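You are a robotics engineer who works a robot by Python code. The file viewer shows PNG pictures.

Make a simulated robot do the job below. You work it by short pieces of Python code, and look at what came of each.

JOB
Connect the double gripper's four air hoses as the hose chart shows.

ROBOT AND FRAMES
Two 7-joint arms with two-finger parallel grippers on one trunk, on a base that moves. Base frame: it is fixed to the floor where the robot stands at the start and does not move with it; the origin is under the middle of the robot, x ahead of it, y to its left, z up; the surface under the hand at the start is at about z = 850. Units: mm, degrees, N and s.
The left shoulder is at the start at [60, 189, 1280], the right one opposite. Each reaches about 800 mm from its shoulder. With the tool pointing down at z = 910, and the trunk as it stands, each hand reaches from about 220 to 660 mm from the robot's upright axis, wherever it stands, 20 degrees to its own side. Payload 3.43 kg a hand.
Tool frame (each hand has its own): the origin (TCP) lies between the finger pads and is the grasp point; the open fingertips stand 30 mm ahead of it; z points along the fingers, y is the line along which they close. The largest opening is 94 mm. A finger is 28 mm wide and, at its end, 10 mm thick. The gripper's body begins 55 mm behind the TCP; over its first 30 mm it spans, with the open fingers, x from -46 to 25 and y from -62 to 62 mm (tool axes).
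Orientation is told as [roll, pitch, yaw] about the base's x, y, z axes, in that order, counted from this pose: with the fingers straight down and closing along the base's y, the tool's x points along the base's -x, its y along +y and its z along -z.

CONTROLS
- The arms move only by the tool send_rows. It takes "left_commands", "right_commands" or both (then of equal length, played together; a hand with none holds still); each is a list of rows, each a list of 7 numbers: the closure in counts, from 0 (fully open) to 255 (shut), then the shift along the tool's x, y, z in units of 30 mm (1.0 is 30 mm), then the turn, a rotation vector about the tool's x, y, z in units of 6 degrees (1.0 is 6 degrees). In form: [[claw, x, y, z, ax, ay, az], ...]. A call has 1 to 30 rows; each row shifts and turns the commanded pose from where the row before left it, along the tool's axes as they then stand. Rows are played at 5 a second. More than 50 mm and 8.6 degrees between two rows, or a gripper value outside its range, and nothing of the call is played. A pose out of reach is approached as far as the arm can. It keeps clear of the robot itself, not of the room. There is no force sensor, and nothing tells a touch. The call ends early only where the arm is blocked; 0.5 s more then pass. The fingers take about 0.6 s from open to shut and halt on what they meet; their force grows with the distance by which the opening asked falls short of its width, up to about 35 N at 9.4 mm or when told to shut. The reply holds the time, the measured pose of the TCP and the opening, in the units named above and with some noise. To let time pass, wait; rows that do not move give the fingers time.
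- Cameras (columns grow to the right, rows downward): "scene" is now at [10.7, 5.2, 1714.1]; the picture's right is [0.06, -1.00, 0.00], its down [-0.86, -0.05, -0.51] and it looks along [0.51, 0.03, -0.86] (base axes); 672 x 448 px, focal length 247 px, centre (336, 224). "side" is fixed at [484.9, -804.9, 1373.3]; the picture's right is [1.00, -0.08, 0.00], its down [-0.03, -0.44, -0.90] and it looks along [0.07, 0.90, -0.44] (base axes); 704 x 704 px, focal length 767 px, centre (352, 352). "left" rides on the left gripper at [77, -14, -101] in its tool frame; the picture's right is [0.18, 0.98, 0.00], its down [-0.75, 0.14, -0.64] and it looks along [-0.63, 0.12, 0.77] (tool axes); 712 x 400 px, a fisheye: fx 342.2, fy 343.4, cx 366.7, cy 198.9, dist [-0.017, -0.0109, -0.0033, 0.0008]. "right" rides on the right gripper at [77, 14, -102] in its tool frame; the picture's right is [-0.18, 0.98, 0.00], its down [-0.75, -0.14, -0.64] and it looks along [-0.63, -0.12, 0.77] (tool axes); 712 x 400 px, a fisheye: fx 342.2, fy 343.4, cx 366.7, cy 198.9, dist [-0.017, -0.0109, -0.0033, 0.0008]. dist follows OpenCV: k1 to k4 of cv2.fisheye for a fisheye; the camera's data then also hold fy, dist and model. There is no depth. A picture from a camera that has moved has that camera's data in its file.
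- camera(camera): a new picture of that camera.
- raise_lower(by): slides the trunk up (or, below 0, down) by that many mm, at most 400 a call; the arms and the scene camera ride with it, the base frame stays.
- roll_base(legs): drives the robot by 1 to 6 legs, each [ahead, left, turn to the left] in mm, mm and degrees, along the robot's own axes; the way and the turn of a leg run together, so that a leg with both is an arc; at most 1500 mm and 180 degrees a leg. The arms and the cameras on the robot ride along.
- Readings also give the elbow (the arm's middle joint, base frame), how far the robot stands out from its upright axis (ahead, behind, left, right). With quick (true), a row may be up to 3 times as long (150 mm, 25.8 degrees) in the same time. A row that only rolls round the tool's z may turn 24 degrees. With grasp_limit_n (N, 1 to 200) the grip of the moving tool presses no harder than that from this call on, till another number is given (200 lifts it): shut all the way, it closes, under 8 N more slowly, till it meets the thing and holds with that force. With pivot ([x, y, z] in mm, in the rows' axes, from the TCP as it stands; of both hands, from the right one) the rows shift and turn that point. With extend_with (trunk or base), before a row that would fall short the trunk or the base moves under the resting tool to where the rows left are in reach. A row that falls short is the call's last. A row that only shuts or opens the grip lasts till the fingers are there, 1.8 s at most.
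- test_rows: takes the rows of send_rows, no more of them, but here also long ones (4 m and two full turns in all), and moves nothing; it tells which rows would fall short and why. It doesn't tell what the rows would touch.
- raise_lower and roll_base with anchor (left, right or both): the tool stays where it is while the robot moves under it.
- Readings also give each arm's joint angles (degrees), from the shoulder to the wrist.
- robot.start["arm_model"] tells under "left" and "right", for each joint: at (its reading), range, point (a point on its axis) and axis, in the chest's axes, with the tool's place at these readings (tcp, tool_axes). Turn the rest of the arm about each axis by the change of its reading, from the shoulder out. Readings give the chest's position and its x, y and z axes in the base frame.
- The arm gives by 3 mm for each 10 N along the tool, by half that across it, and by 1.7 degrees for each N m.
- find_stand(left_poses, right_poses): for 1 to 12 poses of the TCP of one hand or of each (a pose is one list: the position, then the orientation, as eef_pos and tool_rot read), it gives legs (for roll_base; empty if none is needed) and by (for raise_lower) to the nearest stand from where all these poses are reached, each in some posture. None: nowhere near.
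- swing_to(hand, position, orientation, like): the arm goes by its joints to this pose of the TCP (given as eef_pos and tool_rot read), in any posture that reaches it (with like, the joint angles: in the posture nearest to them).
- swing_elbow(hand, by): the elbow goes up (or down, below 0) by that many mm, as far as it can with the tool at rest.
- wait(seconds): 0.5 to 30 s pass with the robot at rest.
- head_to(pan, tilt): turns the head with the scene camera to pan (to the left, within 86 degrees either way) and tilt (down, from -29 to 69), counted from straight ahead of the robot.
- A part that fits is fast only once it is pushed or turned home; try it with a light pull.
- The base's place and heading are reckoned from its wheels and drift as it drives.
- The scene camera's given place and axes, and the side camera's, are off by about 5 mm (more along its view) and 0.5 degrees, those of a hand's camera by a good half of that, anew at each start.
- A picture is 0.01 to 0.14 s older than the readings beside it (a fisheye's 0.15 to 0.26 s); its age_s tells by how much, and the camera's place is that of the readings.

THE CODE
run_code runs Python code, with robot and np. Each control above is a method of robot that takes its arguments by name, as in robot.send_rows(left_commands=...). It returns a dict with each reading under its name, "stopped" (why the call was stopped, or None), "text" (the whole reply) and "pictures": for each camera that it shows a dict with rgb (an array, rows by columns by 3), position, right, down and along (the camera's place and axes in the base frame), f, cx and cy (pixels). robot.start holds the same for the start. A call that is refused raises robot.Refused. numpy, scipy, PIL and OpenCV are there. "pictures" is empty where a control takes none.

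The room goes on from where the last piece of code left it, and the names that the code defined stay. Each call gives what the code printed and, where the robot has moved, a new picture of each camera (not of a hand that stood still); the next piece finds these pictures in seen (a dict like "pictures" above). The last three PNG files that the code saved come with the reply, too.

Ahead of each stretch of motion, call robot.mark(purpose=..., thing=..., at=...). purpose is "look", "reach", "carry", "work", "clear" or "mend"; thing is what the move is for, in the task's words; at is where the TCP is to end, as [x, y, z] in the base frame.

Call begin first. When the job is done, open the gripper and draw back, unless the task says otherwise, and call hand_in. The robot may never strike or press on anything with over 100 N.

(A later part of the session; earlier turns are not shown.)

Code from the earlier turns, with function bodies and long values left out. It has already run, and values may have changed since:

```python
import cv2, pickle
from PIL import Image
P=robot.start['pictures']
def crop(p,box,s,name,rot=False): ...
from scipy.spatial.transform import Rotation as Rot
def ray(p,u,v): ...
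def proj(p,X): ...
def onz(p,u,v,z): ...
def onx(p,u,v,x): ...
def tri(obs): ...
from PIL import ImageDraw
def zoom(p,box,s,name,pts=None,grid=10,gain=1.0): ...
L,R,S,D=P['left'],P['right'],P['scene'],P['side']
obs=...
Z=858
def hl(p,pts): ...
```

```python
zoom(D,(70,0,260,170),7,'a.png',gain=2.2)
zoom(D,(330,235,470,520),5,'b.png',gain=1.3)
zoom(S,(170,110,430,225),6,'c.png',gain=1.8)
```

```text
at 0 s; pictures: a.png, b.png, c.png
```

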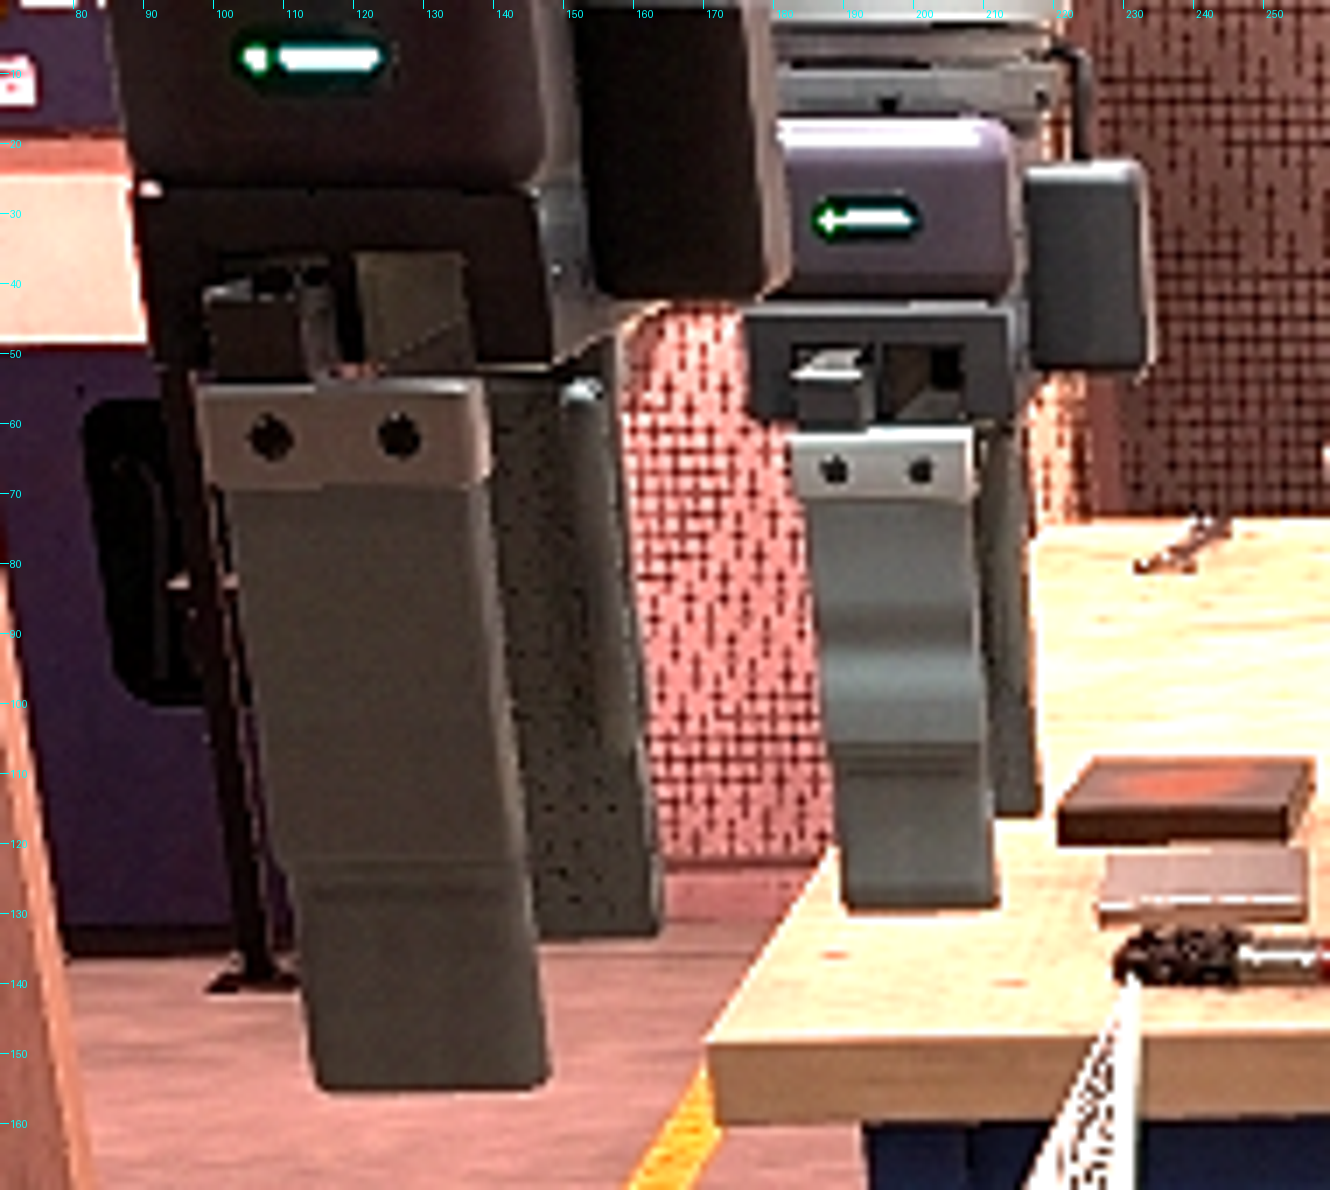

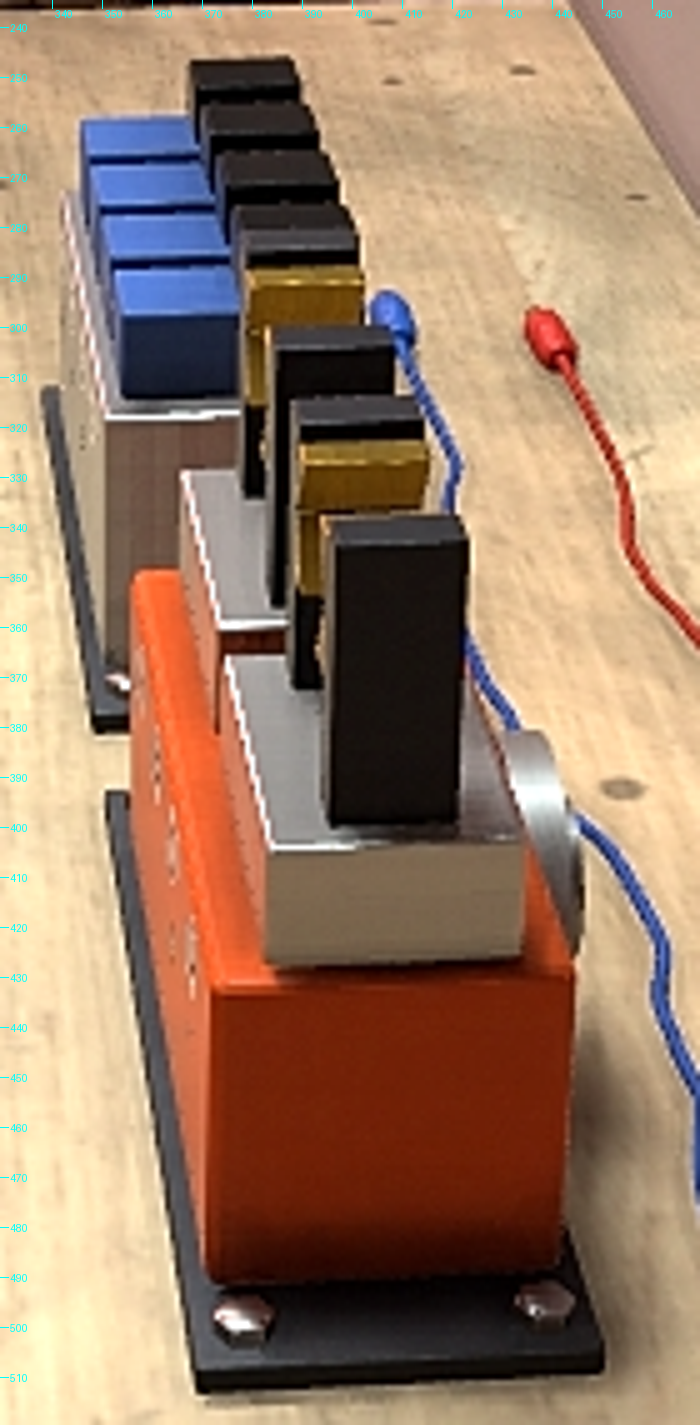

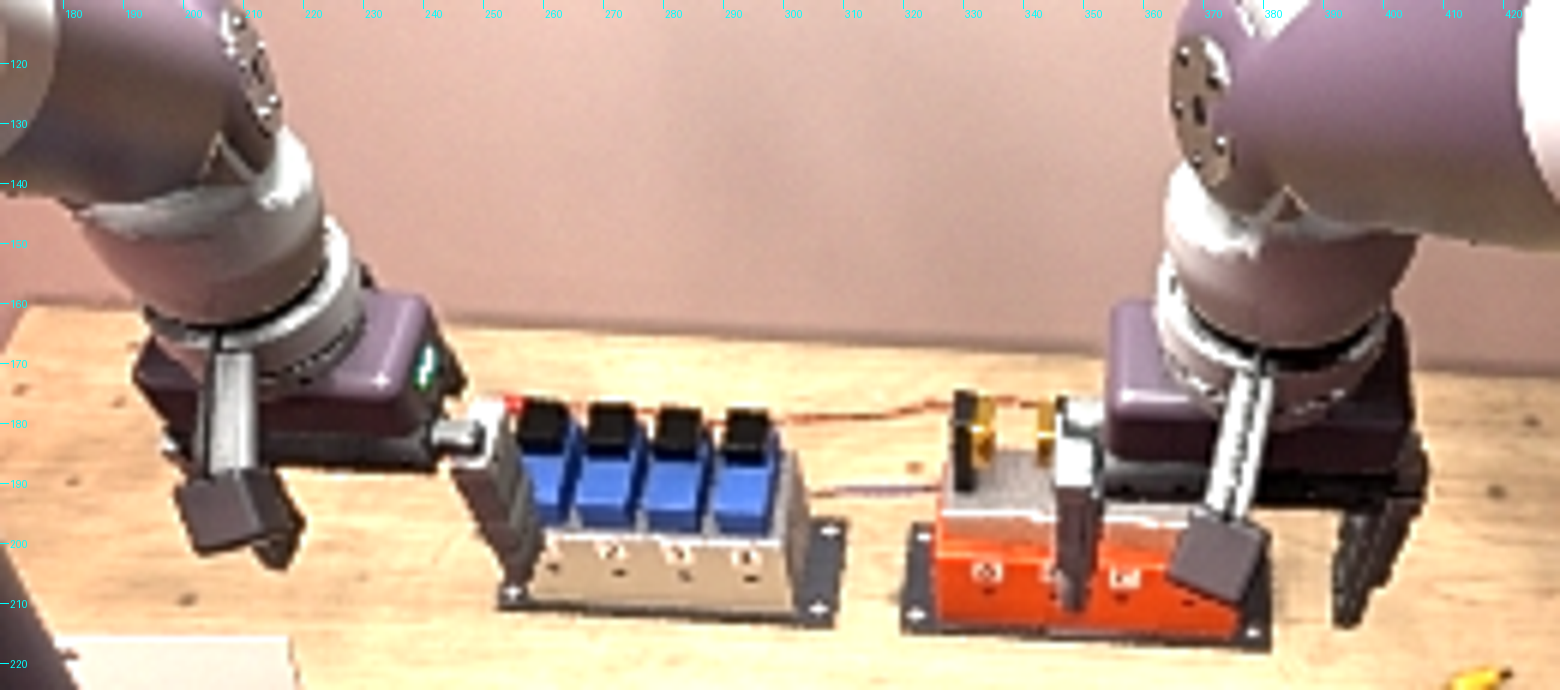

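```python
def ony(p,u,v,y):
    o,d=ray(p,u,v); return o+d*(y-o[1])/d[1]
print('orange bottom',onz(D,371,490,855),onz(D,441,488,855))
y0=onz(D,371,490,855)[1]
print('orange top',ony(D,372,432,y0),ony(D,444,429,y0))
print('alu top',ony(D,384,404,y0+8),ony(D,434,402,y0+8))
print('finger top',ony(D,396,343,y0+16),ony(D,423,341,y0+16))
print('flange',ony(D,438,381,-23),ony(D,446,410,-50))
print('valve', ony(D,351,317,178),ony(D,354,297,186),ony(D,368,247,345),ony(D,388,246,345))
print('tri valve', tri([(L,268.5,156),(R,539,146.5)]),tri([(L,396.5,175),(R,624.5,137)]),tri([(L,361.5,231),(R,612,188)]))
print('hand R', [ony(D,u,v,-57.4-57)-np.array([345.5,-57.4,1258.4]) for u,v in [(114,155),(148,155),(92,51),(148,51),(154,42),(177,42)]])
print('hand L', [ony(D,u,v,281.8-57)-np.array([371.4,281.8,1220.8]) for u,v in [(190,129),(212,129),(177,59),(214,59),(217,52),(233,52),(233,23),(213,17)]])
print('body R', [onz(S,u,v,1258.4+60)-np.array([345.5,-57.4,1258.4]) for u,v in [(354.5,193),(402,194),(346,193),(407,192)]], [onz(S,u,v,1258.4+115)-np.array([345.5,-57.4,1258.4]) for u,v in [(354,175),(402,178),(354,160)]])
def RM(rpy): # tool axes as columns
    return Rot.from_euler('xyz',rpy,degrees=True).as_matrix()@np.diag([-1.,1,-1])
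def RPY(M): return Rot.from_matrix(M@np.diag([-1.,1,-1])).as_euler('xyz',degrees=True)
print(RM([0,-20,0]), RM([0,-20,90]))
for n,l,r in [('yellow',[[316,245,882,0,-20,100]],[[530,-265,882,0,-20,-70]]),
 ('green',[[370,298,882,0,-20,90]],[[369,-265,882,0,-20,-90]]),
 ('ports',[[530,333,925,0,-20,0],[530,201,925,0,-20,0]],[[530,43,925,0,-20,0],[530,-89,925,0,-20,0]]),
 ('blue',[[679,420,882,0,-20,90]],[[679,-145,882,0,-20,-90]]),
 ('red',[[731,400,882,0,-20,90]],[[761,-160,882,0,-20,-90]])]:
    print(n,robot.find_stand(left_poses=l,right_poses=r)['text'])
```

```text
orange bottom [ 559.9 -102.4  855. ] [ 639.  -104.6  855. ]
orange top [ 560.1 -102.4  931.5] [ 638.8 -102.4  931.6]
alu top [573.5 -94.4 961.1] [627.8 -94.4 961.2]
finger top [ 585.8  -86.4 1029.4] [ 614.2  -86.4 1030.7]
flange [645.5 -23.  947.9] [651.2 -50.  924.2]
valve [558.5 178.  945.4] [563.3 186.  972.2] [597.8 345.  991.6] [629.4 345.  992.5]
tri valve (array([564.7, 176.6, 931.7]), [0.6, 0.6]) (array([561.6, 357.5, 936.2]), [0.6, 0.6]) (array([639.2, 322.2, 976. ]), [0.5, 0.5])
hand R [array([-16.2, -57. , -24.9]), array([ 13. , -57. , -25.4]), array([-22.6, -57. ,  59.9]), array([ 22.8, -57. ,  59.6]), array([ 28.4, -57. ,  66.5]), array([ 47.1, -57. ,  66.4])]
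hand L [array([-17.9, -57. , -24.4]), array([ 10.3, -57. , -24.8]), array([-26. , -57. ,  60.5]), array([ 19.5, -57. ,  60.2]), array([ 23.8, -57. ,  68.3]), array([ 43.5, -57. ,  68.2]), array([ 45.8, -57. , 101.4]), array([ 22. , -57. , 108.2])]
body R [array([-25.8,  44.5,  60. ]), array([-22.3, -50.8,  60. ]), array([-26.9,  61.6,  60. ]), array([-16.6, -61.2,  60. ])] [array([-27.7,  49. , 115. ]), array([-29.3, -37.7, 115. ]), array([  9.8,  49.9, 115. ])]
[[-0.9  0.   0.3]
 [ 0.   1.   0. ]
 [-0.3  0.  -0.9]] [[-0.  -1.   0. ]
 [-0.9  0.   0.3]
 [-0.3 -0.  -0.9]]
yellow legs: []
by: -100.0
green legs: []
by: 0.0
ports legs: []
by: -100.0
blue legs: None
by: None
red legs: None
by: None
at 0 s; pictures: scene, side
```

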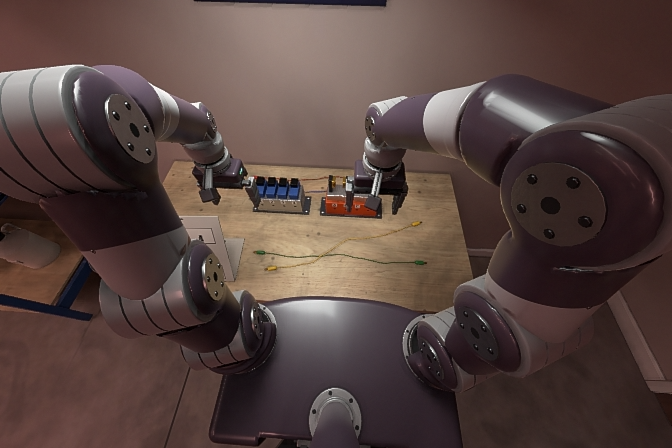

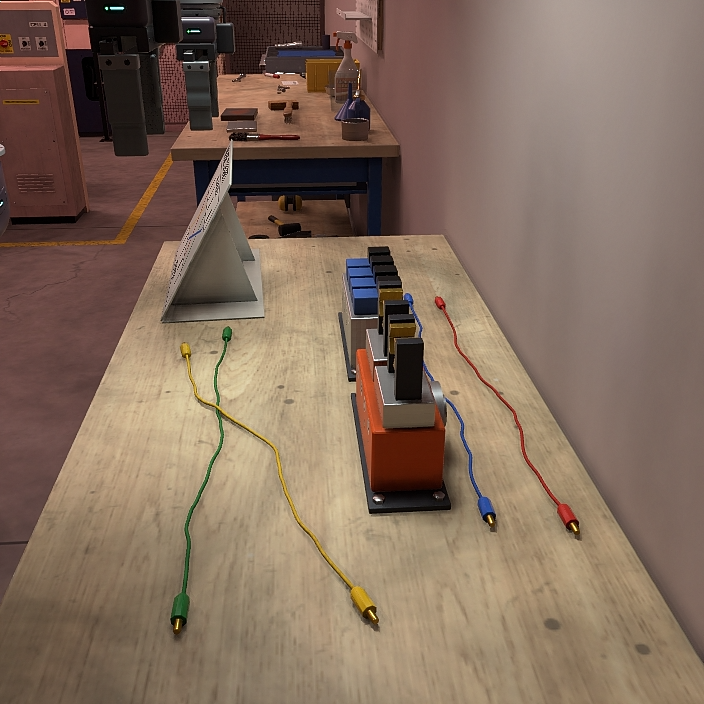

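```python
for n,kw in [('blueL',dict(left_poses=[[679,420,882,0,-12,90]])),('blueR',dict(right_poses=[[679,-145,882,0,-12,-90]])),
 ('redL',dict(left_poses=[[731,400,882,0,-12,90]])),('redR',dict(right_poses=[[761,-160,882,0,-12,-90]])),
 ('blue',dict(left_poses=[[679,420,882,0,-12,90]],right_poses=[[679,-145,882,0,-12,-90]])),
 ('red',dict(left_poses=[[731,400,882,0,-12,90]],right_poses=[[761,-160,882,0,-12,-90]])),
 ('blue0',dict(left_poses=[[679,420,882,0,0,90]],right_poses=[[679,-145,882,0,0,-90]])),
 ('red0',dict(left_poses=[[731,400,882,0,0,90]],right_poses=[[761,-160,882,0,0,-90]]))]:
    print(n,robot.find_stand(**kw)['text'].replace('\n',' '))
AM=robot.start['arm_model']
def fk(h,q,all=False):
    m=AM[h]; Rm=np.eye(3); t=np.zeros(3); pts=[]
    for i in range(7):
        a=np.array(m['axis'][i]);a=a/np.linalg.norm(a); p=np.array(m['point'][i])
        pts.append(Rm@p+t)
        Ri=Rot.from_rotvec(a*np.radians(q[i]-m['at'][i])).as_matrix()
        t=t+Rm@(p-Ri@p); Rm=Rm@Ri
    T=Rm@np.array(m['tcp'])+t; M=Rm@np.array(m['tool_axes']).T
    return (T,M,np.array(pts)) if all else (T,M)
from scipy.optimize import least_squares
def ik(h,pos,rpy,chest,q0=None):
    m=AM[h]; lo,hi=np.array(m['range']).T; Mt=RM(rpy); q0=np.array(m['at']) if q0 is None else np.array(q0)
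    def f(q):
        T,M=fk(h,q); return np.r_[T+chest-pos,200*Rot.from_matrix(Mt.T@M).as_rotvec(),0.002*(q-q0)]
    r=least_squares(f,np.clip(q0,lo+.6,hi-.6),bounds=(lo+.5,hi-.5))
    return r.x,np.linalg.norm(r.fun[:6])
for dx in (0,50,100,150,200):
  for dz in (0,-100,-170):
    c=np.array([dx,0,1280+dz])
    print(dx,dz,[round(ik(h,np.array(p),r,c)[1]) for h,p,r in [('left',[679,420,882],[0,-12,90]),('right',[679,-145,882],[0,-12,-90]),('left',[731,400,882],[0,-12,90]),('right',[761,-160,882],[0,-12,-90]),('left',[316,245,882],[0,-12,100]),('right',[369,-265,882],[0,-12,-90])]])
print('chest front',[onz(S,330,297,z) for z in (1150,1200,1250)], 'side',ony(D,5,150,0),ony(D,8,232,0),ony(D,5,150,-189),ony(D,8,232,-189))
```

```text
blueL legs: [[0.0, 375.0, 0.0], [0.0, 0.0, -90.0]] by: -200.0
blueR legs: [[0.0, -150.0, 0.0], [0.0, 0.0, 90.0]] by: -200.0
redL legs: None by: None
redR legs: None by: None
blue legs: None by: None
red legs: None by: None
blue0 legs: None by: None
red0 legs: None by: None
0 0 [62, 46, 95, 102, 0, 0]
0 -100 [46, 37, 76, 85, 0, 0]
0 -170 [46, 40, 73, 83, 0, 0]
50 0 [28, 15, 59, 66, 0, 0]
50 -100 [18, 12, 44, 53, 0, 0]
50 -170 [21, 18, 44, 55, 0, 0]
100 0 [0, 0, 26, 33, 0, 0]
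100 -100 [0, 0, 16, 26, 0, 0]
100 -170 [0, 0, 19, 31, 0, 0]
150 0 [0, 0, 3, 4, 0, 0]
150 -100 [0, 0, 0, 2, 0, 0]
150 -170 [0, 0, 0, 9, 0, 0]
200 0 [0, 0, 0, 0, 0, 0]
200 -100 [0, 0, 0, 0, 0, 0]
200 -170 [0, 0, 0, 0, 5, 6]
chest front [array([ 152.3,   27.4, 1150. ]), array([ 139.8,   25.5, 1200. ]), array([ 127.2,   23.5, 1250. ])] side [ 197.     0.  1216.9] [ 183.6    0.  1132.1] [ 264.6 -189.  1253.7] [ 254.4 -189.  1188.8]
at 0 s; pictures: scene, side
```

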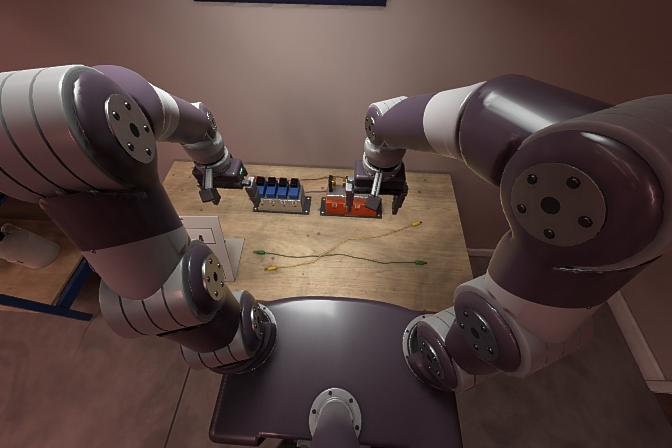

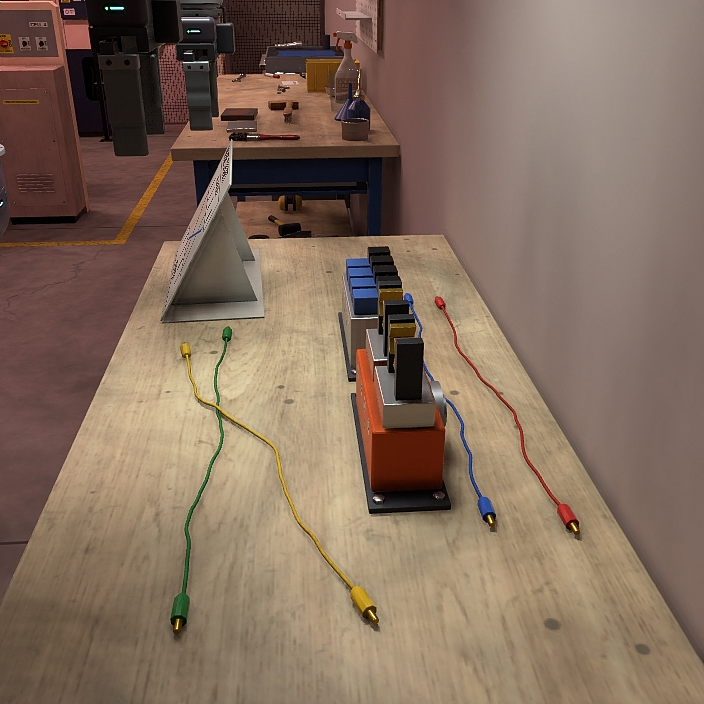

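```python
for x in (600,620,640,660,680,700,720,740,760):
    print(x,robot.find_stand(left_poses=[[x,189,1100,0,0,0]],right_poses=[[x,-189,1100,0,0,0]])['text'].replace('\n',' '),'|',
     robot.find_stand(left_poses=[[x,420,882,0,0,90]],right_poses=[[x,-160,882,0,0,-90]])['text'].replace('\n',' '))
for h in ('left','right'):
    T,M,pts=fk(h,[0,90,0,2,0,0,0],True); print(pts,T)
```

```text
600 legs: [] by: 100.0 | legs: [[0.0, 150.0, 0.0]] by: -100.0
620 legs: None by: None | legs: None by: None
640 legs: None by: None | legs: None by: None
660 legs: None by: None | legs: None by: None
680 legs: None by: None | legs: None by: None
700 legs: None by: None | legs: None by: None
720 legs: None by: None | legs: None by: None
740 legs: None by: None | legs: None by: None
760 legs: None by: None | legs: None by: None
[[ 58.9 188.2 -99.4]
 [ 58.8 188.2   0.6]
 [217.6 188.1   0.8]
 [376.3 188.2 -33.7]
 [464.1 188.1  -2. ]
 [647.9 188.1  -8.2]
 [717.8 188.2 -10.6]] [852.7 188.2 -15.1]
[[  58.9 -189.5  -99.6]
 [  58.8 -189.5    0.4]
 [ 217.5 -189.5    0.6]
 [ 376.4 -189.5  -34. ]
 [ 464.1 -189.5   -2.3]
 [ 647.9 -189.5   -8.5]
 [ 717.9 -189.6  -10.9]] [ 852.8 -189.6  -15.5]
at 0 s; pictures: scene, side
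```

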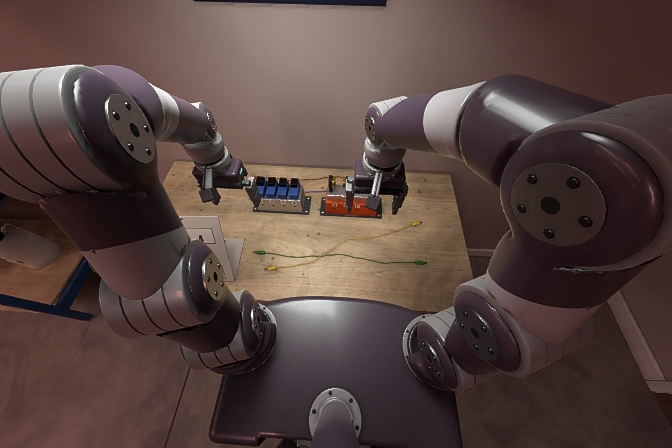

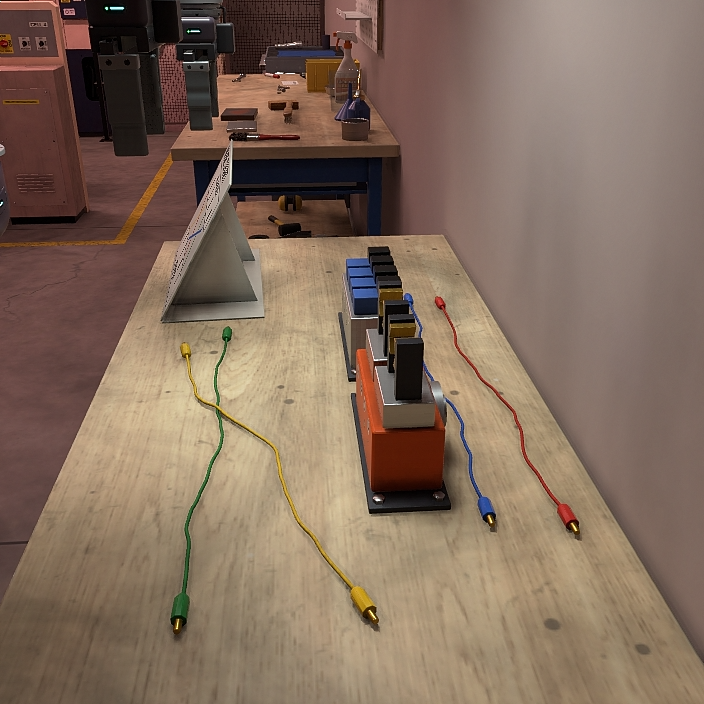

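```python
from scipy.spatial.transform import Slerp
from scipy.interpolate import PchipInterpolator, CubicSpline
import time
ST={'r':robot.start}; LOG=[]
GR={'left':0.,'right':0.}
def cnt(w): return float(np.clip(255*(1-w/94.),0,255))
def pose(h,r=None):
    r=r or ST['r']; return np.array(r[h+'_eef_pos'],float),RM(r[h+'_tool_rot'])
def show(r):
    print('t',r['time_s'],'stopped',r['stopped'],'chest',r['chest position'],r['robot x, y, heading'])
    for h in ('left','right'): print(' ',h,r[h+'_eef_pos'],r[h+'_tool_rot'],r[h+'_opening'],r[h+'_joint angles'])
def path(h,wps,n,ease=True,start=None):
    # wps: list of (pos, rpy or matrix[, share]); smooth curve from the present pose
    p0,M0=start or pose(h)
    Ps=[p0]+[np.array(w[0],float) for w in wps]
    Ms=[M0]+[(RM(w[1]) if np.ndim(w[1])==1 else w[1]) for w in wps]
    seg=[max(np.linalg.norm(Ps[i+1]-Ps[i])/45,np.degrees(Rot.from_matrix(Ms[i].T@Ms[i+1]).magnitude())/8,1e-3) if len(wps[i])<3 else wps[i][2] for i in range(len(wps))]
    s=np.r_[0,np.cumsum(seg)]; s/=s[-1]
    u=np.arange(1,n+1)/n
    if ease:
        v=np.minimum(1,np.minimum(np.arange(1,n+1),np.arange(n,0,-1))/2.5); u=np.cumsum(v)/v.sum()
    u=np.clip(u,0,1)
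    pp=PchipInterpolator(s,np.array(Ps))(u); mm=Slerp(s,Rot.from_matrix(np.array(Ms)))(u).as_matrix()
    return list(zip(pp,mm))
def torows(h,poses,g=None,start=None):
    p,M=start or pose(h); out=[]; n=len(poses)
    gs=[GR[h]]*n if g is None else (np.linspace(GR[h],g,n+1)[1:] if np.isscalar(g) else g)
    for (q,N),c in zip(poses,gs):
        d=M.T@(q-p); w=np.degrees(Rot.from_matrix(M.T@N).as_rotvec())
        assert np.linalg.norm(d)<49.5 and np.linalg.norm(w)<8.55,(h,d,w)
        out.append([float(c),*(d/30).tolist(),*(w/6).tolist()]); p,M=q,N
    return out
def send(l=None,r=None,**kw):
    a={}
    if l: a['left_commands']=l; GR['left']=l[-1][0]
    if r: a['right_commands']=r; GR['right']=r[-1][0]
    res=robot.send_rows(**a,**kw); ST['r']=res; show(res); return res
def test(l=None,r=None):
    a={}
    if l: a['left_commands']=l
    if r: a['right_commands']=r
    t=robot.test_rows(**a); print(t['text']); return t
def snap(cams=('left','right','side'),tag=None):
    out={}
    for c in cams:
        r=robot.camera(camera=c); p=dict(r['pictures'][c]); p['cam']=c
        if c in('left','right') and c+'_eef_pos' in r: p['tool']=pose(c,r)
        out[c]=p
    LOG.append((tag,out)); return out
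TH=10.
def gpose(F,yaw,ztab,back=4.,clr=1.2,th=TH):
    # F: xy of the plug body's front face, yaw: pin direction
    M=RM([0,-th,yaw]); a=np.array([np.cos(np.radians(yaw)),np.sin(np.radians(yaw)),0])
    tip=np.array([F[0],F[1],ztab+clr+14*np.sin(np.radians(th))])-a*(back+14*np.cos(np.radians(th)))
    return tip-30*M[:,2],M
gl=gpose((313,273),100,850); gr=gpose((540,-292),-69,850)
print(gl[0],gr[0])
robot.mark(purpose='reach',thing='yellow hose plugs',at=gl[0].tolist())
r=robot.raise_lower(by=-100); ST['r']=r; show(r)
up=np.array([0,0,55.])
l=torows('left',path('left',[(gl[0]+up,gl[1])],16),cnt(42)); rr=torows('right',path('right',[(gr[0]+up,gr[1])],16),cnt(42))
test(l,rr)
V1=snap(('left','right','side','scene'),'low'); print(V1['left'].keys())
```

```text
[317.  250.4 883.2] [ 531.8 -270.5  883.2]
t 1.8 stopped None chest [1.5, 0.0, 1181.3] [0.5, 0.0, 0.1]
  left [369.2, 280.9, 1120.7] [0.0, 0.1, 0.0] 94.2 [16.5, 8.5, 6.6, 116.9, 0.0, 48.0, -16.5]
  right [344.1, -59.0, 1159.2] [-0.1, 0.1, 0.0] 94.0 [-24.5, 6.1, 1.2, 117.8, 0.0, 55.0, 24.5]
every row is in reach
dict_keys(['position', 'right', 'down', 'along', 'f', 'cx', 'cy', 'fy', 'dist', 'model', 'age_s', 'rgb', 'cam'])
at 2 s; pictures: scene, right, left, side
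```

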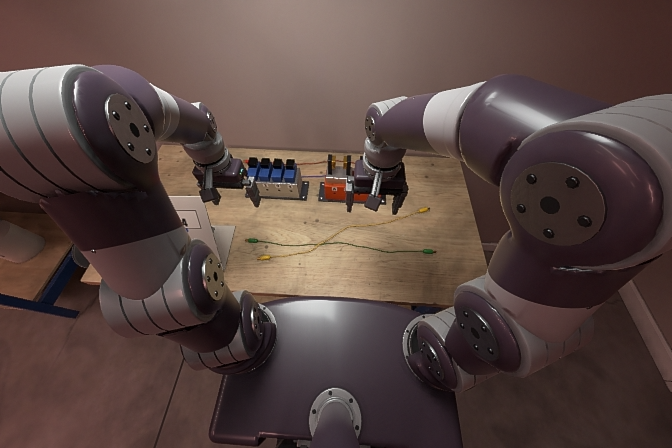

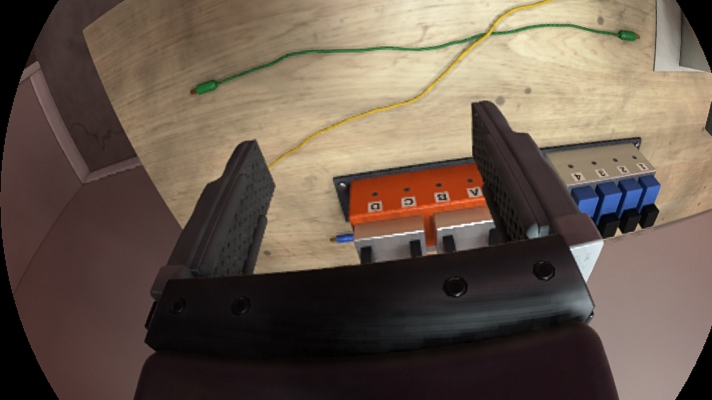

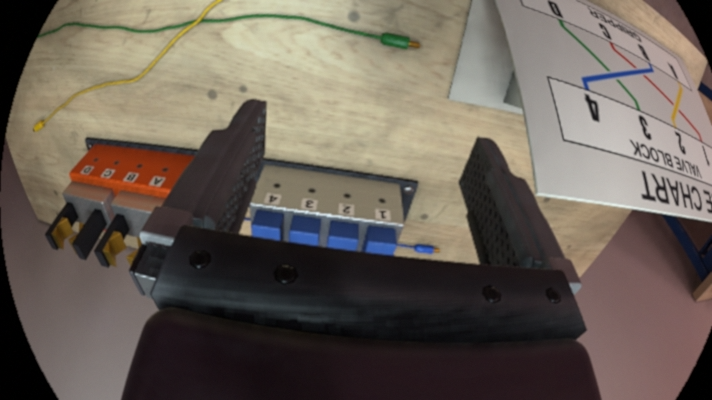

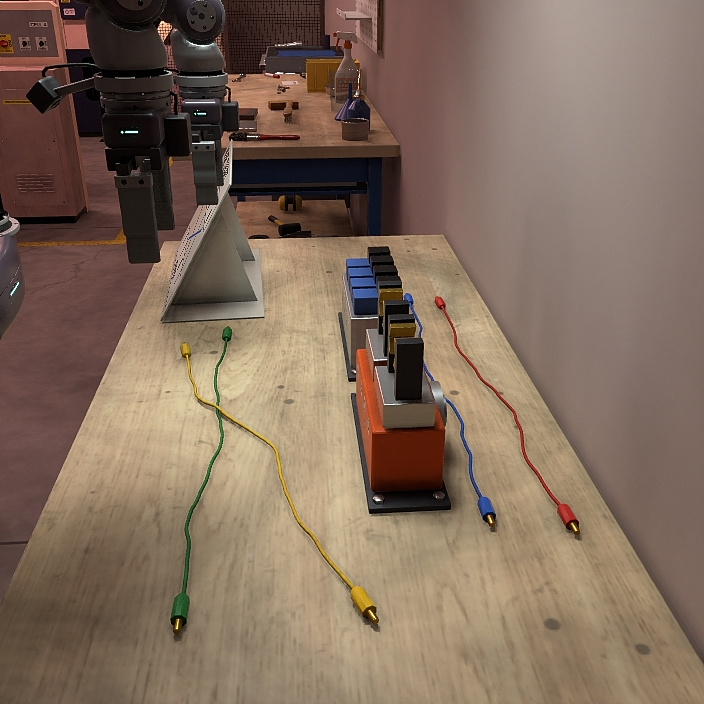

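```python
np.set_printoptions(precision=2,suppress=True)
for i in range(6):
    r=robot.camera(camera='left'); p=r['pictures']['left']; print(p['position'],p['along']*100,p['right']*100)
print(r.keys()); print(r['text'])
t=robot.test_rows(left_commands=[[0,0,0,0,0,0,0]]); print(t.keys())
print(seen['left']['position'], V1['left']['position'])
for h in ('left','right'):
  for rr_ in (robot.start,ST['r']):
    T,M=fk(h,rr_[h+'_joint angles']); print(h,np.array(rr_['chest position'])+np.array(rr_['chest axes']).T@T, rr_[h+'_eef_pos'])
print(ST['r']['text'])
```

```text
[ 294.3  264.8 1223.5] [ 62.98  11.74 -76.78] [-18.37  98.3   -0.03]
[ 294.3  264.8 1223.5] [ 62.98  11.74 -76.78] [-18.37  98.3   -0.03]
[ 294.3  264.8 1223.5] [ 62.98  11.74 -76.78] [-18.37  98.3   -0.03]
[ 294.3  264.8 1223.5] [ 62.98  11.74 -76.78] [-18.37  98.3   -0.03]
[ 294.3  264.8 1223.5] [ 62.98  11.74 -76.78] [-18.37  98.3   -0.03]
[ 294.3  264.8 1223.5] [ 62.98  11.74 -76.78] [-18.37  98.3   -0.03]
dict_keys(['stopped', 'text', 'taken', 'pictures'])
taken
dict_keys(['stopped', 'text', 'every row is in reach', 'pictures'])
[ 294.3  264.8 1223.5] [ 294.3  264.8 1223.5]
left [ 367.88  280.57 1221.1 ] [371.4, 281.8, 1220.8]
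left [ 369.57  279.79 1122.87] [369.2, 280.9, 1120.7]
right [ 343.01  -58.56 1260.01] [345.5, -57.4, 1258.4]
right [ 344.5   -59.97 1160.53] [344.1, -59.0, 1159.2]
time_s: 1.8
left_eef_pos: [369.2, 280.9, 1120.7]
left_tool_rot: [0.0, 0.1, 0.0]
left_opening: 94.2
left_joint angles: [16.5, 8.5, 6.6, 116.9, 0.0, 48.0, -16.5]
left_elbow: [152.1, 217.7, 1482.7]
right_eef_pos: [344.1, -59.0, 1159.2]
right_tool_rot: [-0.1, 0.1, 0.0]
right_opening: 94.0
right_joint angles: [-24.5, 6.1, 1.2, 117.8, 0.0, 55.0, 24.5]
right_elbow: [125.0, -159.7, 1489.7]
trunk travel left (down, up): [-752.0, 238.0]
robot x, y, heading: [0.5, 0.0, 0.1]
stands out: [420.0, 230.0, 343.0, 275.0]
chest position: [1.5, 0.0, 1181.3]
chest axes: [[1.0, 0.0, -0.0008], [0.0, 1.0, -0.0004], [0.0008, 0.0004, 1.0]]
head pan, tilt: [3.6, 59.3]
at 2 s; pictures: scene, side
```

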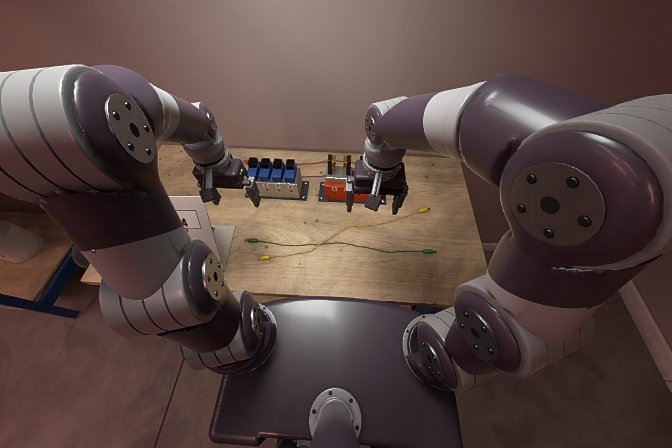

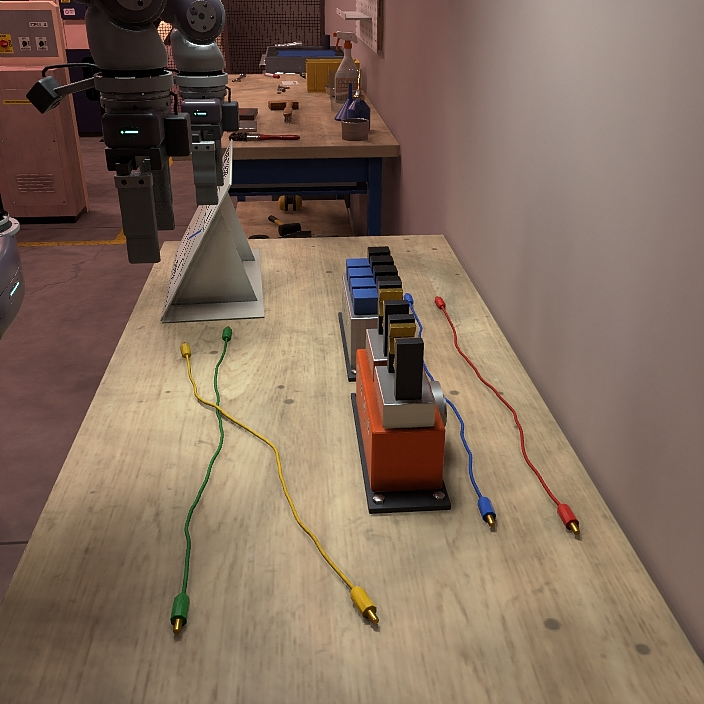

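```python
CAMOFF={'left':np.array([77,-14,-101.]),'right':np.array([77,14,-102.])}
def snap(cams=('left','right','side'),tag=None,n=3):
    out={}
    for c in cams:
        ps=[robot.camera(camera=c)['pictures'][c] for i in range(n)]
        p=dict(ps[-1]); p['cam']=c; p['rgb']=np.mean([np.asarray(q['rgb'],float) for q in ps],0)
        if c in CAMOFF: p['tool']=pose(c); p['q']=ST['r'][c+'_joint angles']
        out[c]=p
    LOG.append((tag,out)); return out
V1=snap(('left','right','side','scene'),'low')
send(l,rr)
V2=snap(tag='y_pre')
for h in CAMOFF:
    p=V2[h]; T,M=pose(h); print(h,M.T@(p['position']-T))
```

```text
t 6.2 stopped None chest [2.2, -0.4, 1180.1] [0.5, 0.0, 0.1]
  left [316.6, 250.4, 937.5] [0.0, -10.1, 99.7] 41.7 [5.8, 6.6, 50.1, 110.8, -38.1, 16.5, 131.0]
  right [532.1, -269.9, 937.2] [-0.2, -9.9, -68.7] 42.0 [6.1, 48.8, 9.9, 85.0, -16.3, 32.9, 76.2]
left [  77.81  -15.87 -103.35]
right [  74.34   15.24 -103.07]
at 6 s; pictures: scene, right, left, side
```

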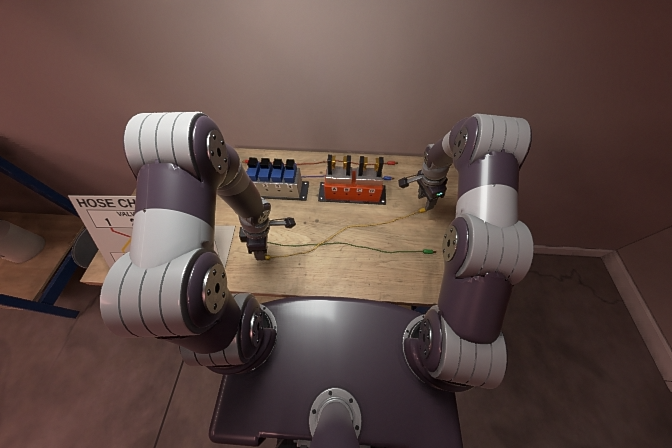

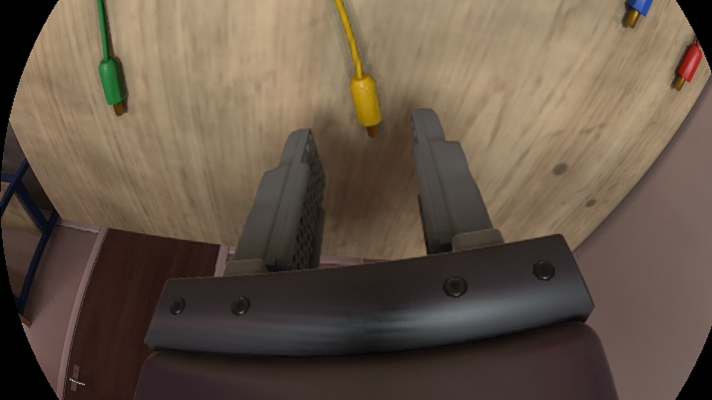

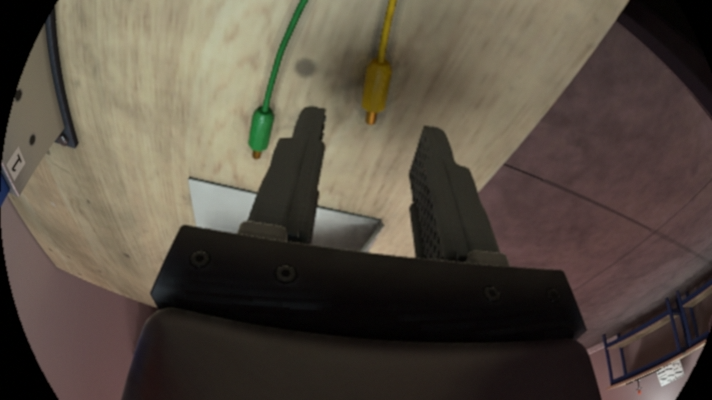

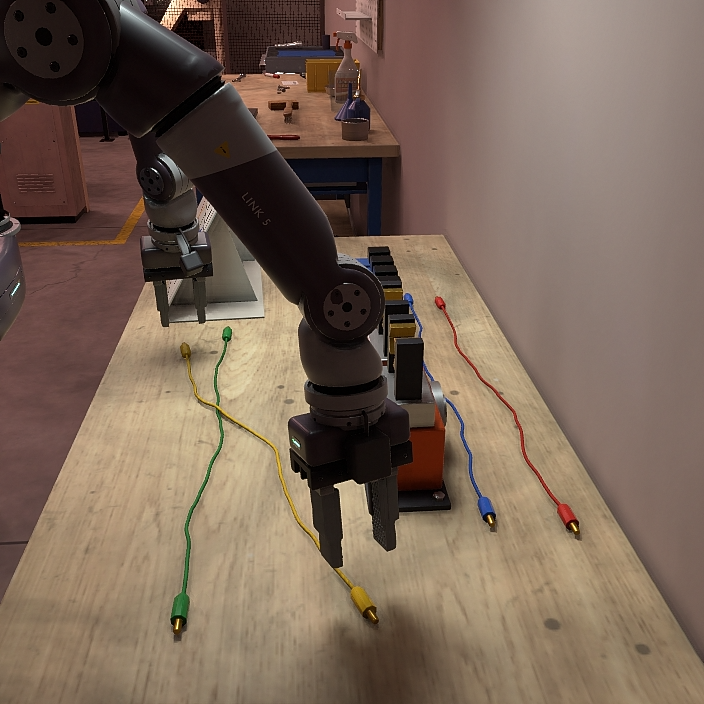

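```python
def ortho(p,z=850,box=(195,-460,830,600),res=1.0):
    xs=np.arange(box[0],box[2],res); ys=np.arange(box[1],box[3],res)
    X=np.stack([*np.meshgrid(xs,ys,indexing='ij'),np.full((len(xs),len(ys)),z)],-1)
    uv=proj(p,X).astype(np.float32)
    im=cv2.remap(np.asarray(p['rgb'],np.float32),uv[...,0],uv[...,1],cv2.INTER_CUBIC,borderValue=0)
    ok=((X-p['position'])@p['along']>20)
    return im*ok[...,None],uv
def woodmask(im):
    r,g,b=[cv2.GaussianBlur(im[...,i],(0,0),1) for i in range(3)]
    m=(r>60)&(g/(r+1)>.72)&(g/(r+1)<1.03)&(b/(g+1)>.58)&(b/(g+1)<.9)
    return m
def hp(im):
    g=np.log(im.mean(-1).clip(5,255)); return cv2.GaussianBlur(g,(0,0),1.2)-cv2.GaussianBlur(g,(0,0),6)
V0={k:dict(v,cam=k) for k,v in P.items()}
for h in CAMOFF: V0[h]['tool']=pose(h,robot.start); V0[h]['q']=robot.start[h+'_joint angles']
views=[V0['left'],V0['right'],V1['left'],V1['right'],V2['left'],V2['right'],V1['side']]
OR=[ortho(p) for p in views]
tile=np.concatenate([np.concatenate([OR[i][0]*(0.4+0.6*woodmask(OR[i][0])[...,None]) for i in ii],1) for ii in ([2,3],[4,5],[6,0])],0)
Image.fromarray(tile.clip(0,255).astype(np.uint8)).resize((1590,1428)).save('a.png')
```

```text
at 6 s; pictures: a.png
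```

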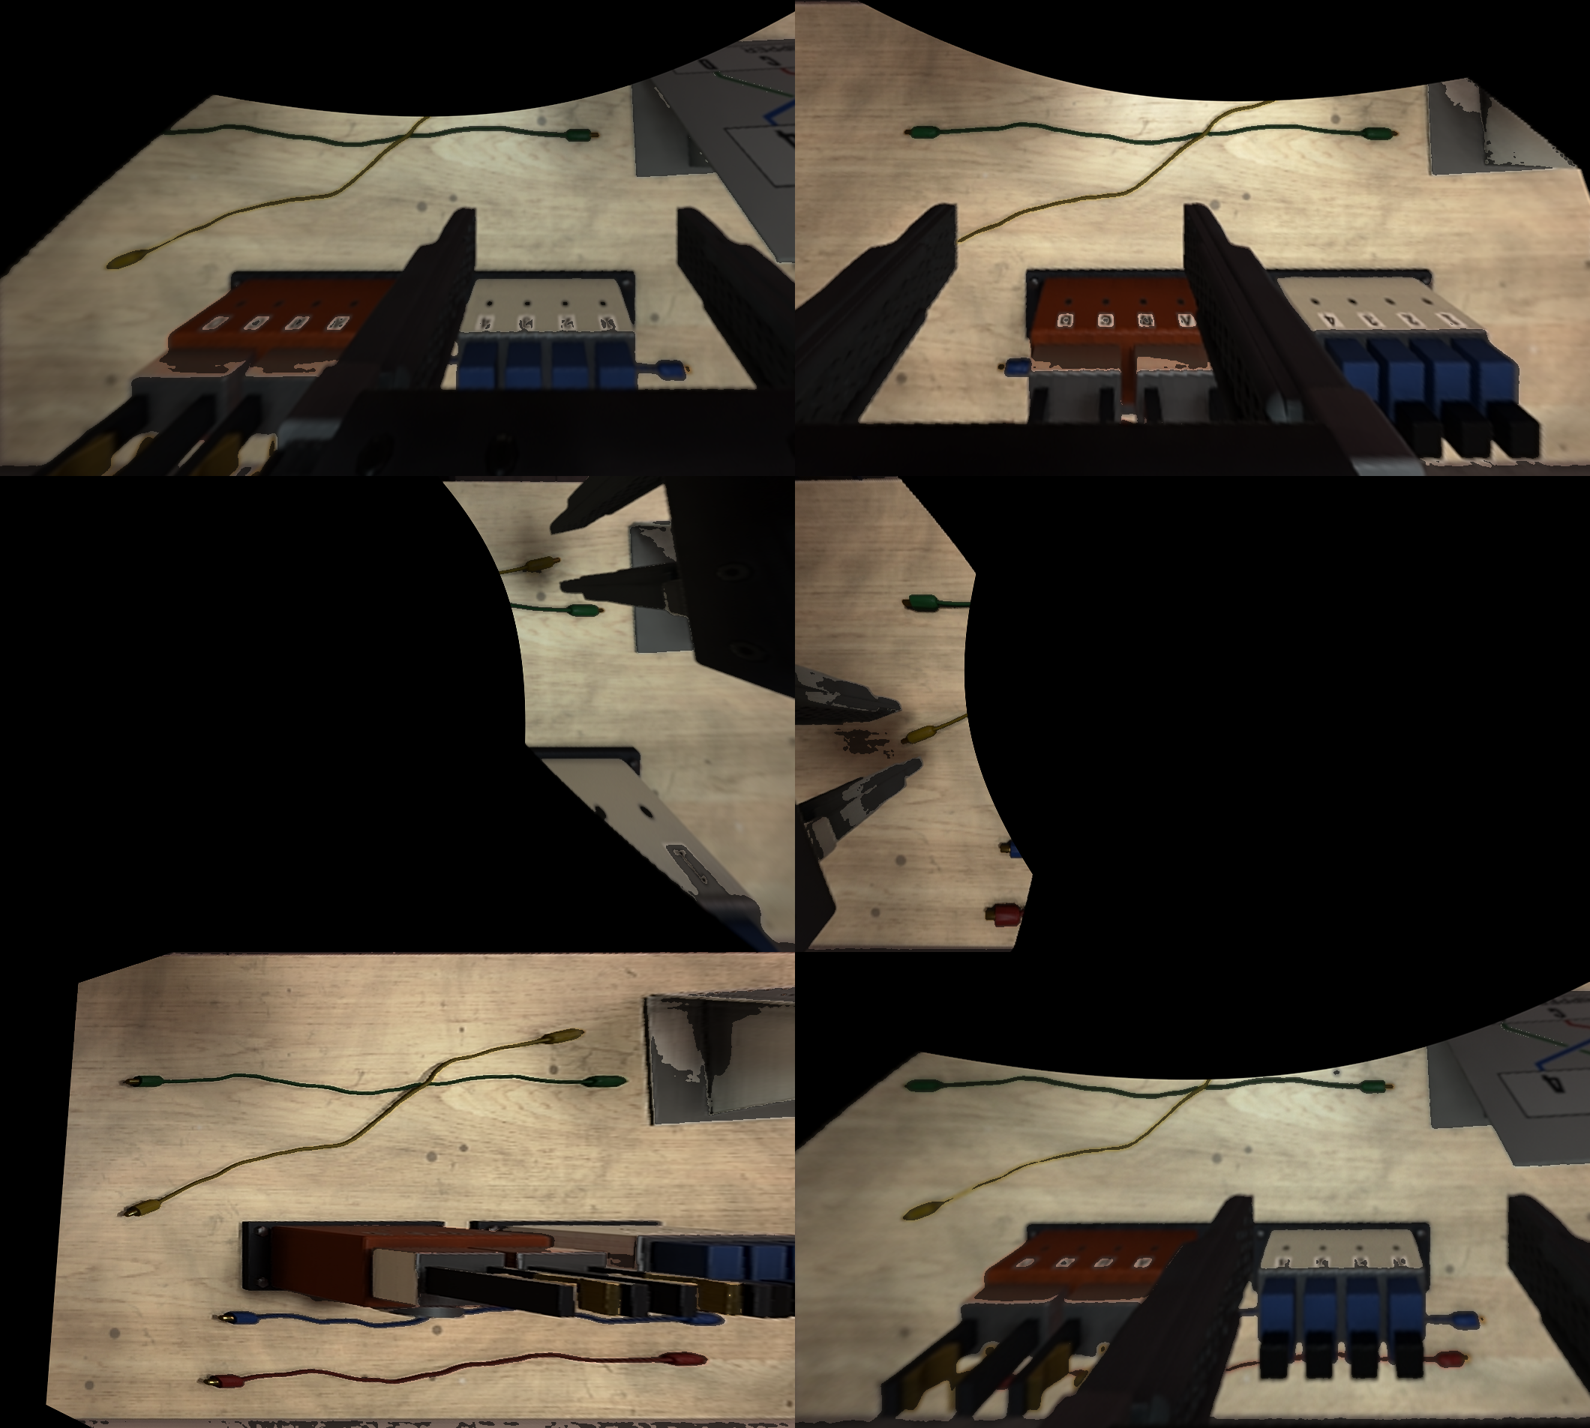

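```python
def rays(p,uv):
    uv=np.asarray(uv,float); x=(uv[...,0]-p['cx'])/p['f']; y=(uv[...,1]-p['cy'])/p.get('fy',p['f'])
    if p.get('model')=='fisheye':
        td=np.hypot(x,y)+1e-12; k=p['dist']; t=td.copy()
        for _ in range(8): t-=(t*(1+k[0]*t**2+k[1]*t**4+k[2]*t**6+k[3]*t**8)-td)/(1+3*k[0]*t**2+5*k[1]*t**4+7*k[2]*t**6+9*k[3]*t**8)
        return np.stack([np.sin(t)*x/td,np.sin(t)*y/td,np.cos(t)],-1)
    d=np.stack([x,y,np.ones_like(x)],-1); return d/np.linalg.norm(d,axis=-1,keepdims=True)
def CR(p):
    A=np.array([p['right'],p['down'],p['along']],float).T; u,s,vt=np.linalg.svd(A); return u@vt
def prep(p,z=850):
    im,uv=ortho(p,z); m=woodmask(im)
    m[int(548-195):int(700-195),int(-150+460):int(400+460)]=False
    m[:int(440-195),int(375+460):]=False
    m=cv2.erode(m.astype(np.uint8),np.ones((7,7),np.uint8))>0
    g=np.log(im.mean(-1).clip(5,255)).astype(np.float32); mf=m.astype(np.float32)
    f=lambda s: cv2.GaussianBlur(g*mf,(0,0),s)/(cv2.GaussianBlur(mf,(0,0),s)+1e-6)
    return (f(1.3)-f(6))*mf,m,uv
def match(A,B,hw=20,sr=20,step=20,thr=.6):
    (ha,ma,ua),(hb,mb,ub)=A,B; out=[]
    for i in range(hw+sr,ha.shape[0]-hw-sr,step):
        for j in range(hw+sr,ha.shape[1]-hw-sr,step):
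            if ma[i-hw:i+hw+1,j-hw:j+hw+1].mean()<.9 or mb[i-hw:i+hw+1,j-hw:j+hw+1].mean()<.8: continue
            c=cv2.matchTemplate(hb[i-hw-sr:i+hw+sr+1,j-hw-sr:j+hw+sr+1],ha[i-hw:i+hw+1,j-hw:j+hw+1],cv2.TM_CCOEFF_NORMED)
            a,b=np.unravel_index(c.argmax(),c.shape)
            if c[a,b]<thr or min(a,b)<1 or max(a,b)>2*sr-1: continue
            H=-np.array([[c[a+1,b]-2*c[a,b]+c[a-1,b],(c[a+1,b+1]-c[a+1,b-1]-c[a-1,b+1]+c[a-1,b-1])/4],[0,c[a,b+1]-2*c[a,b]+c[a,b-1]]]);H[1,0]=H[0,1]
            if np.linalg.eigvalsh(H).min()<.004: continue
            d=np.linalg.solve(H,[(c[a+1,b]-c[a-1,b])/2,(c[a,b+1]-c[a,b-1])/2])
            if abs(d).max()>1: continue
            pi,pj=i+a-sr+d[0],j+b-sr+d[1]
            q=cv2.getRectSubPix(ub[...,0].copy(),(1,1),(pj,pi))[0,0],cv2.getRectSubPix(ub[...,1].copy(),(1,1),(pj,pi))[0,0]
            out.append([*ua[i,j],*q,pi-i,pj-j])
    return np.array(out).reshape(-1,6)
PR=[prep(p) for p in views]; MT={}
for i in range(len(views)):
    for j in range(i+1,len(views)):
        m=match(PR[i],PR[j])
        if len(m)>=4: MT[i,j]=m; print(i,j,len(m),np.median(m[:,4:],0),m[:,4:].std(0))
```

```text
0 1 276 [-0.63 -3.28] [0.97 2.47]
0 2 288 [0.27 0.36] [0.51 1.  ]
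0 3 236 [-2.04 -2.63] [0.52 0.94]
0 4 67 [ 0.41 -0.88] [0.22 0.35]
0 5 66 [ 3.22 -4.85] [2.46 1.23]
0 6 258 [-2.11 10.45] [1.12 3.95]
1 2 216 [0.98 3.39] [0.7  3.04]
1 3 394 [-1.31  1.14] [0.87 1.97]
1 4 103 [ 0.29 -1.43] [0.67 2.  ]
1 5 148 [0.79 1.12] [2.66 0.62]
1 6 307 [-1.24 14.14] [0.9  1.76]
2 3 180 [-2.28 -2.63] [0.29 1.28]
2 4 52 [-0.17 -0.72] [0.25 0.58]
2 5 47 [ 3.9  -6.46] [2.44 1.42]
2 6 236 [-2.38  9.9 ] [1.43 4.63]
3 4 99 [1.84 0.85] [0.38 1.61]
3 5 125 [ 1.46 -0.92] [3.44 0.68]
3 6 264 [-0.2  12.75] [1.41 2.56]
4 6 49 [-2.89 17.37] [0.8  1.18]
5 6 116 [-3.87 11.92] [1.77 0.37]
at 6 s; pictures: none, as the robot has not moved
```

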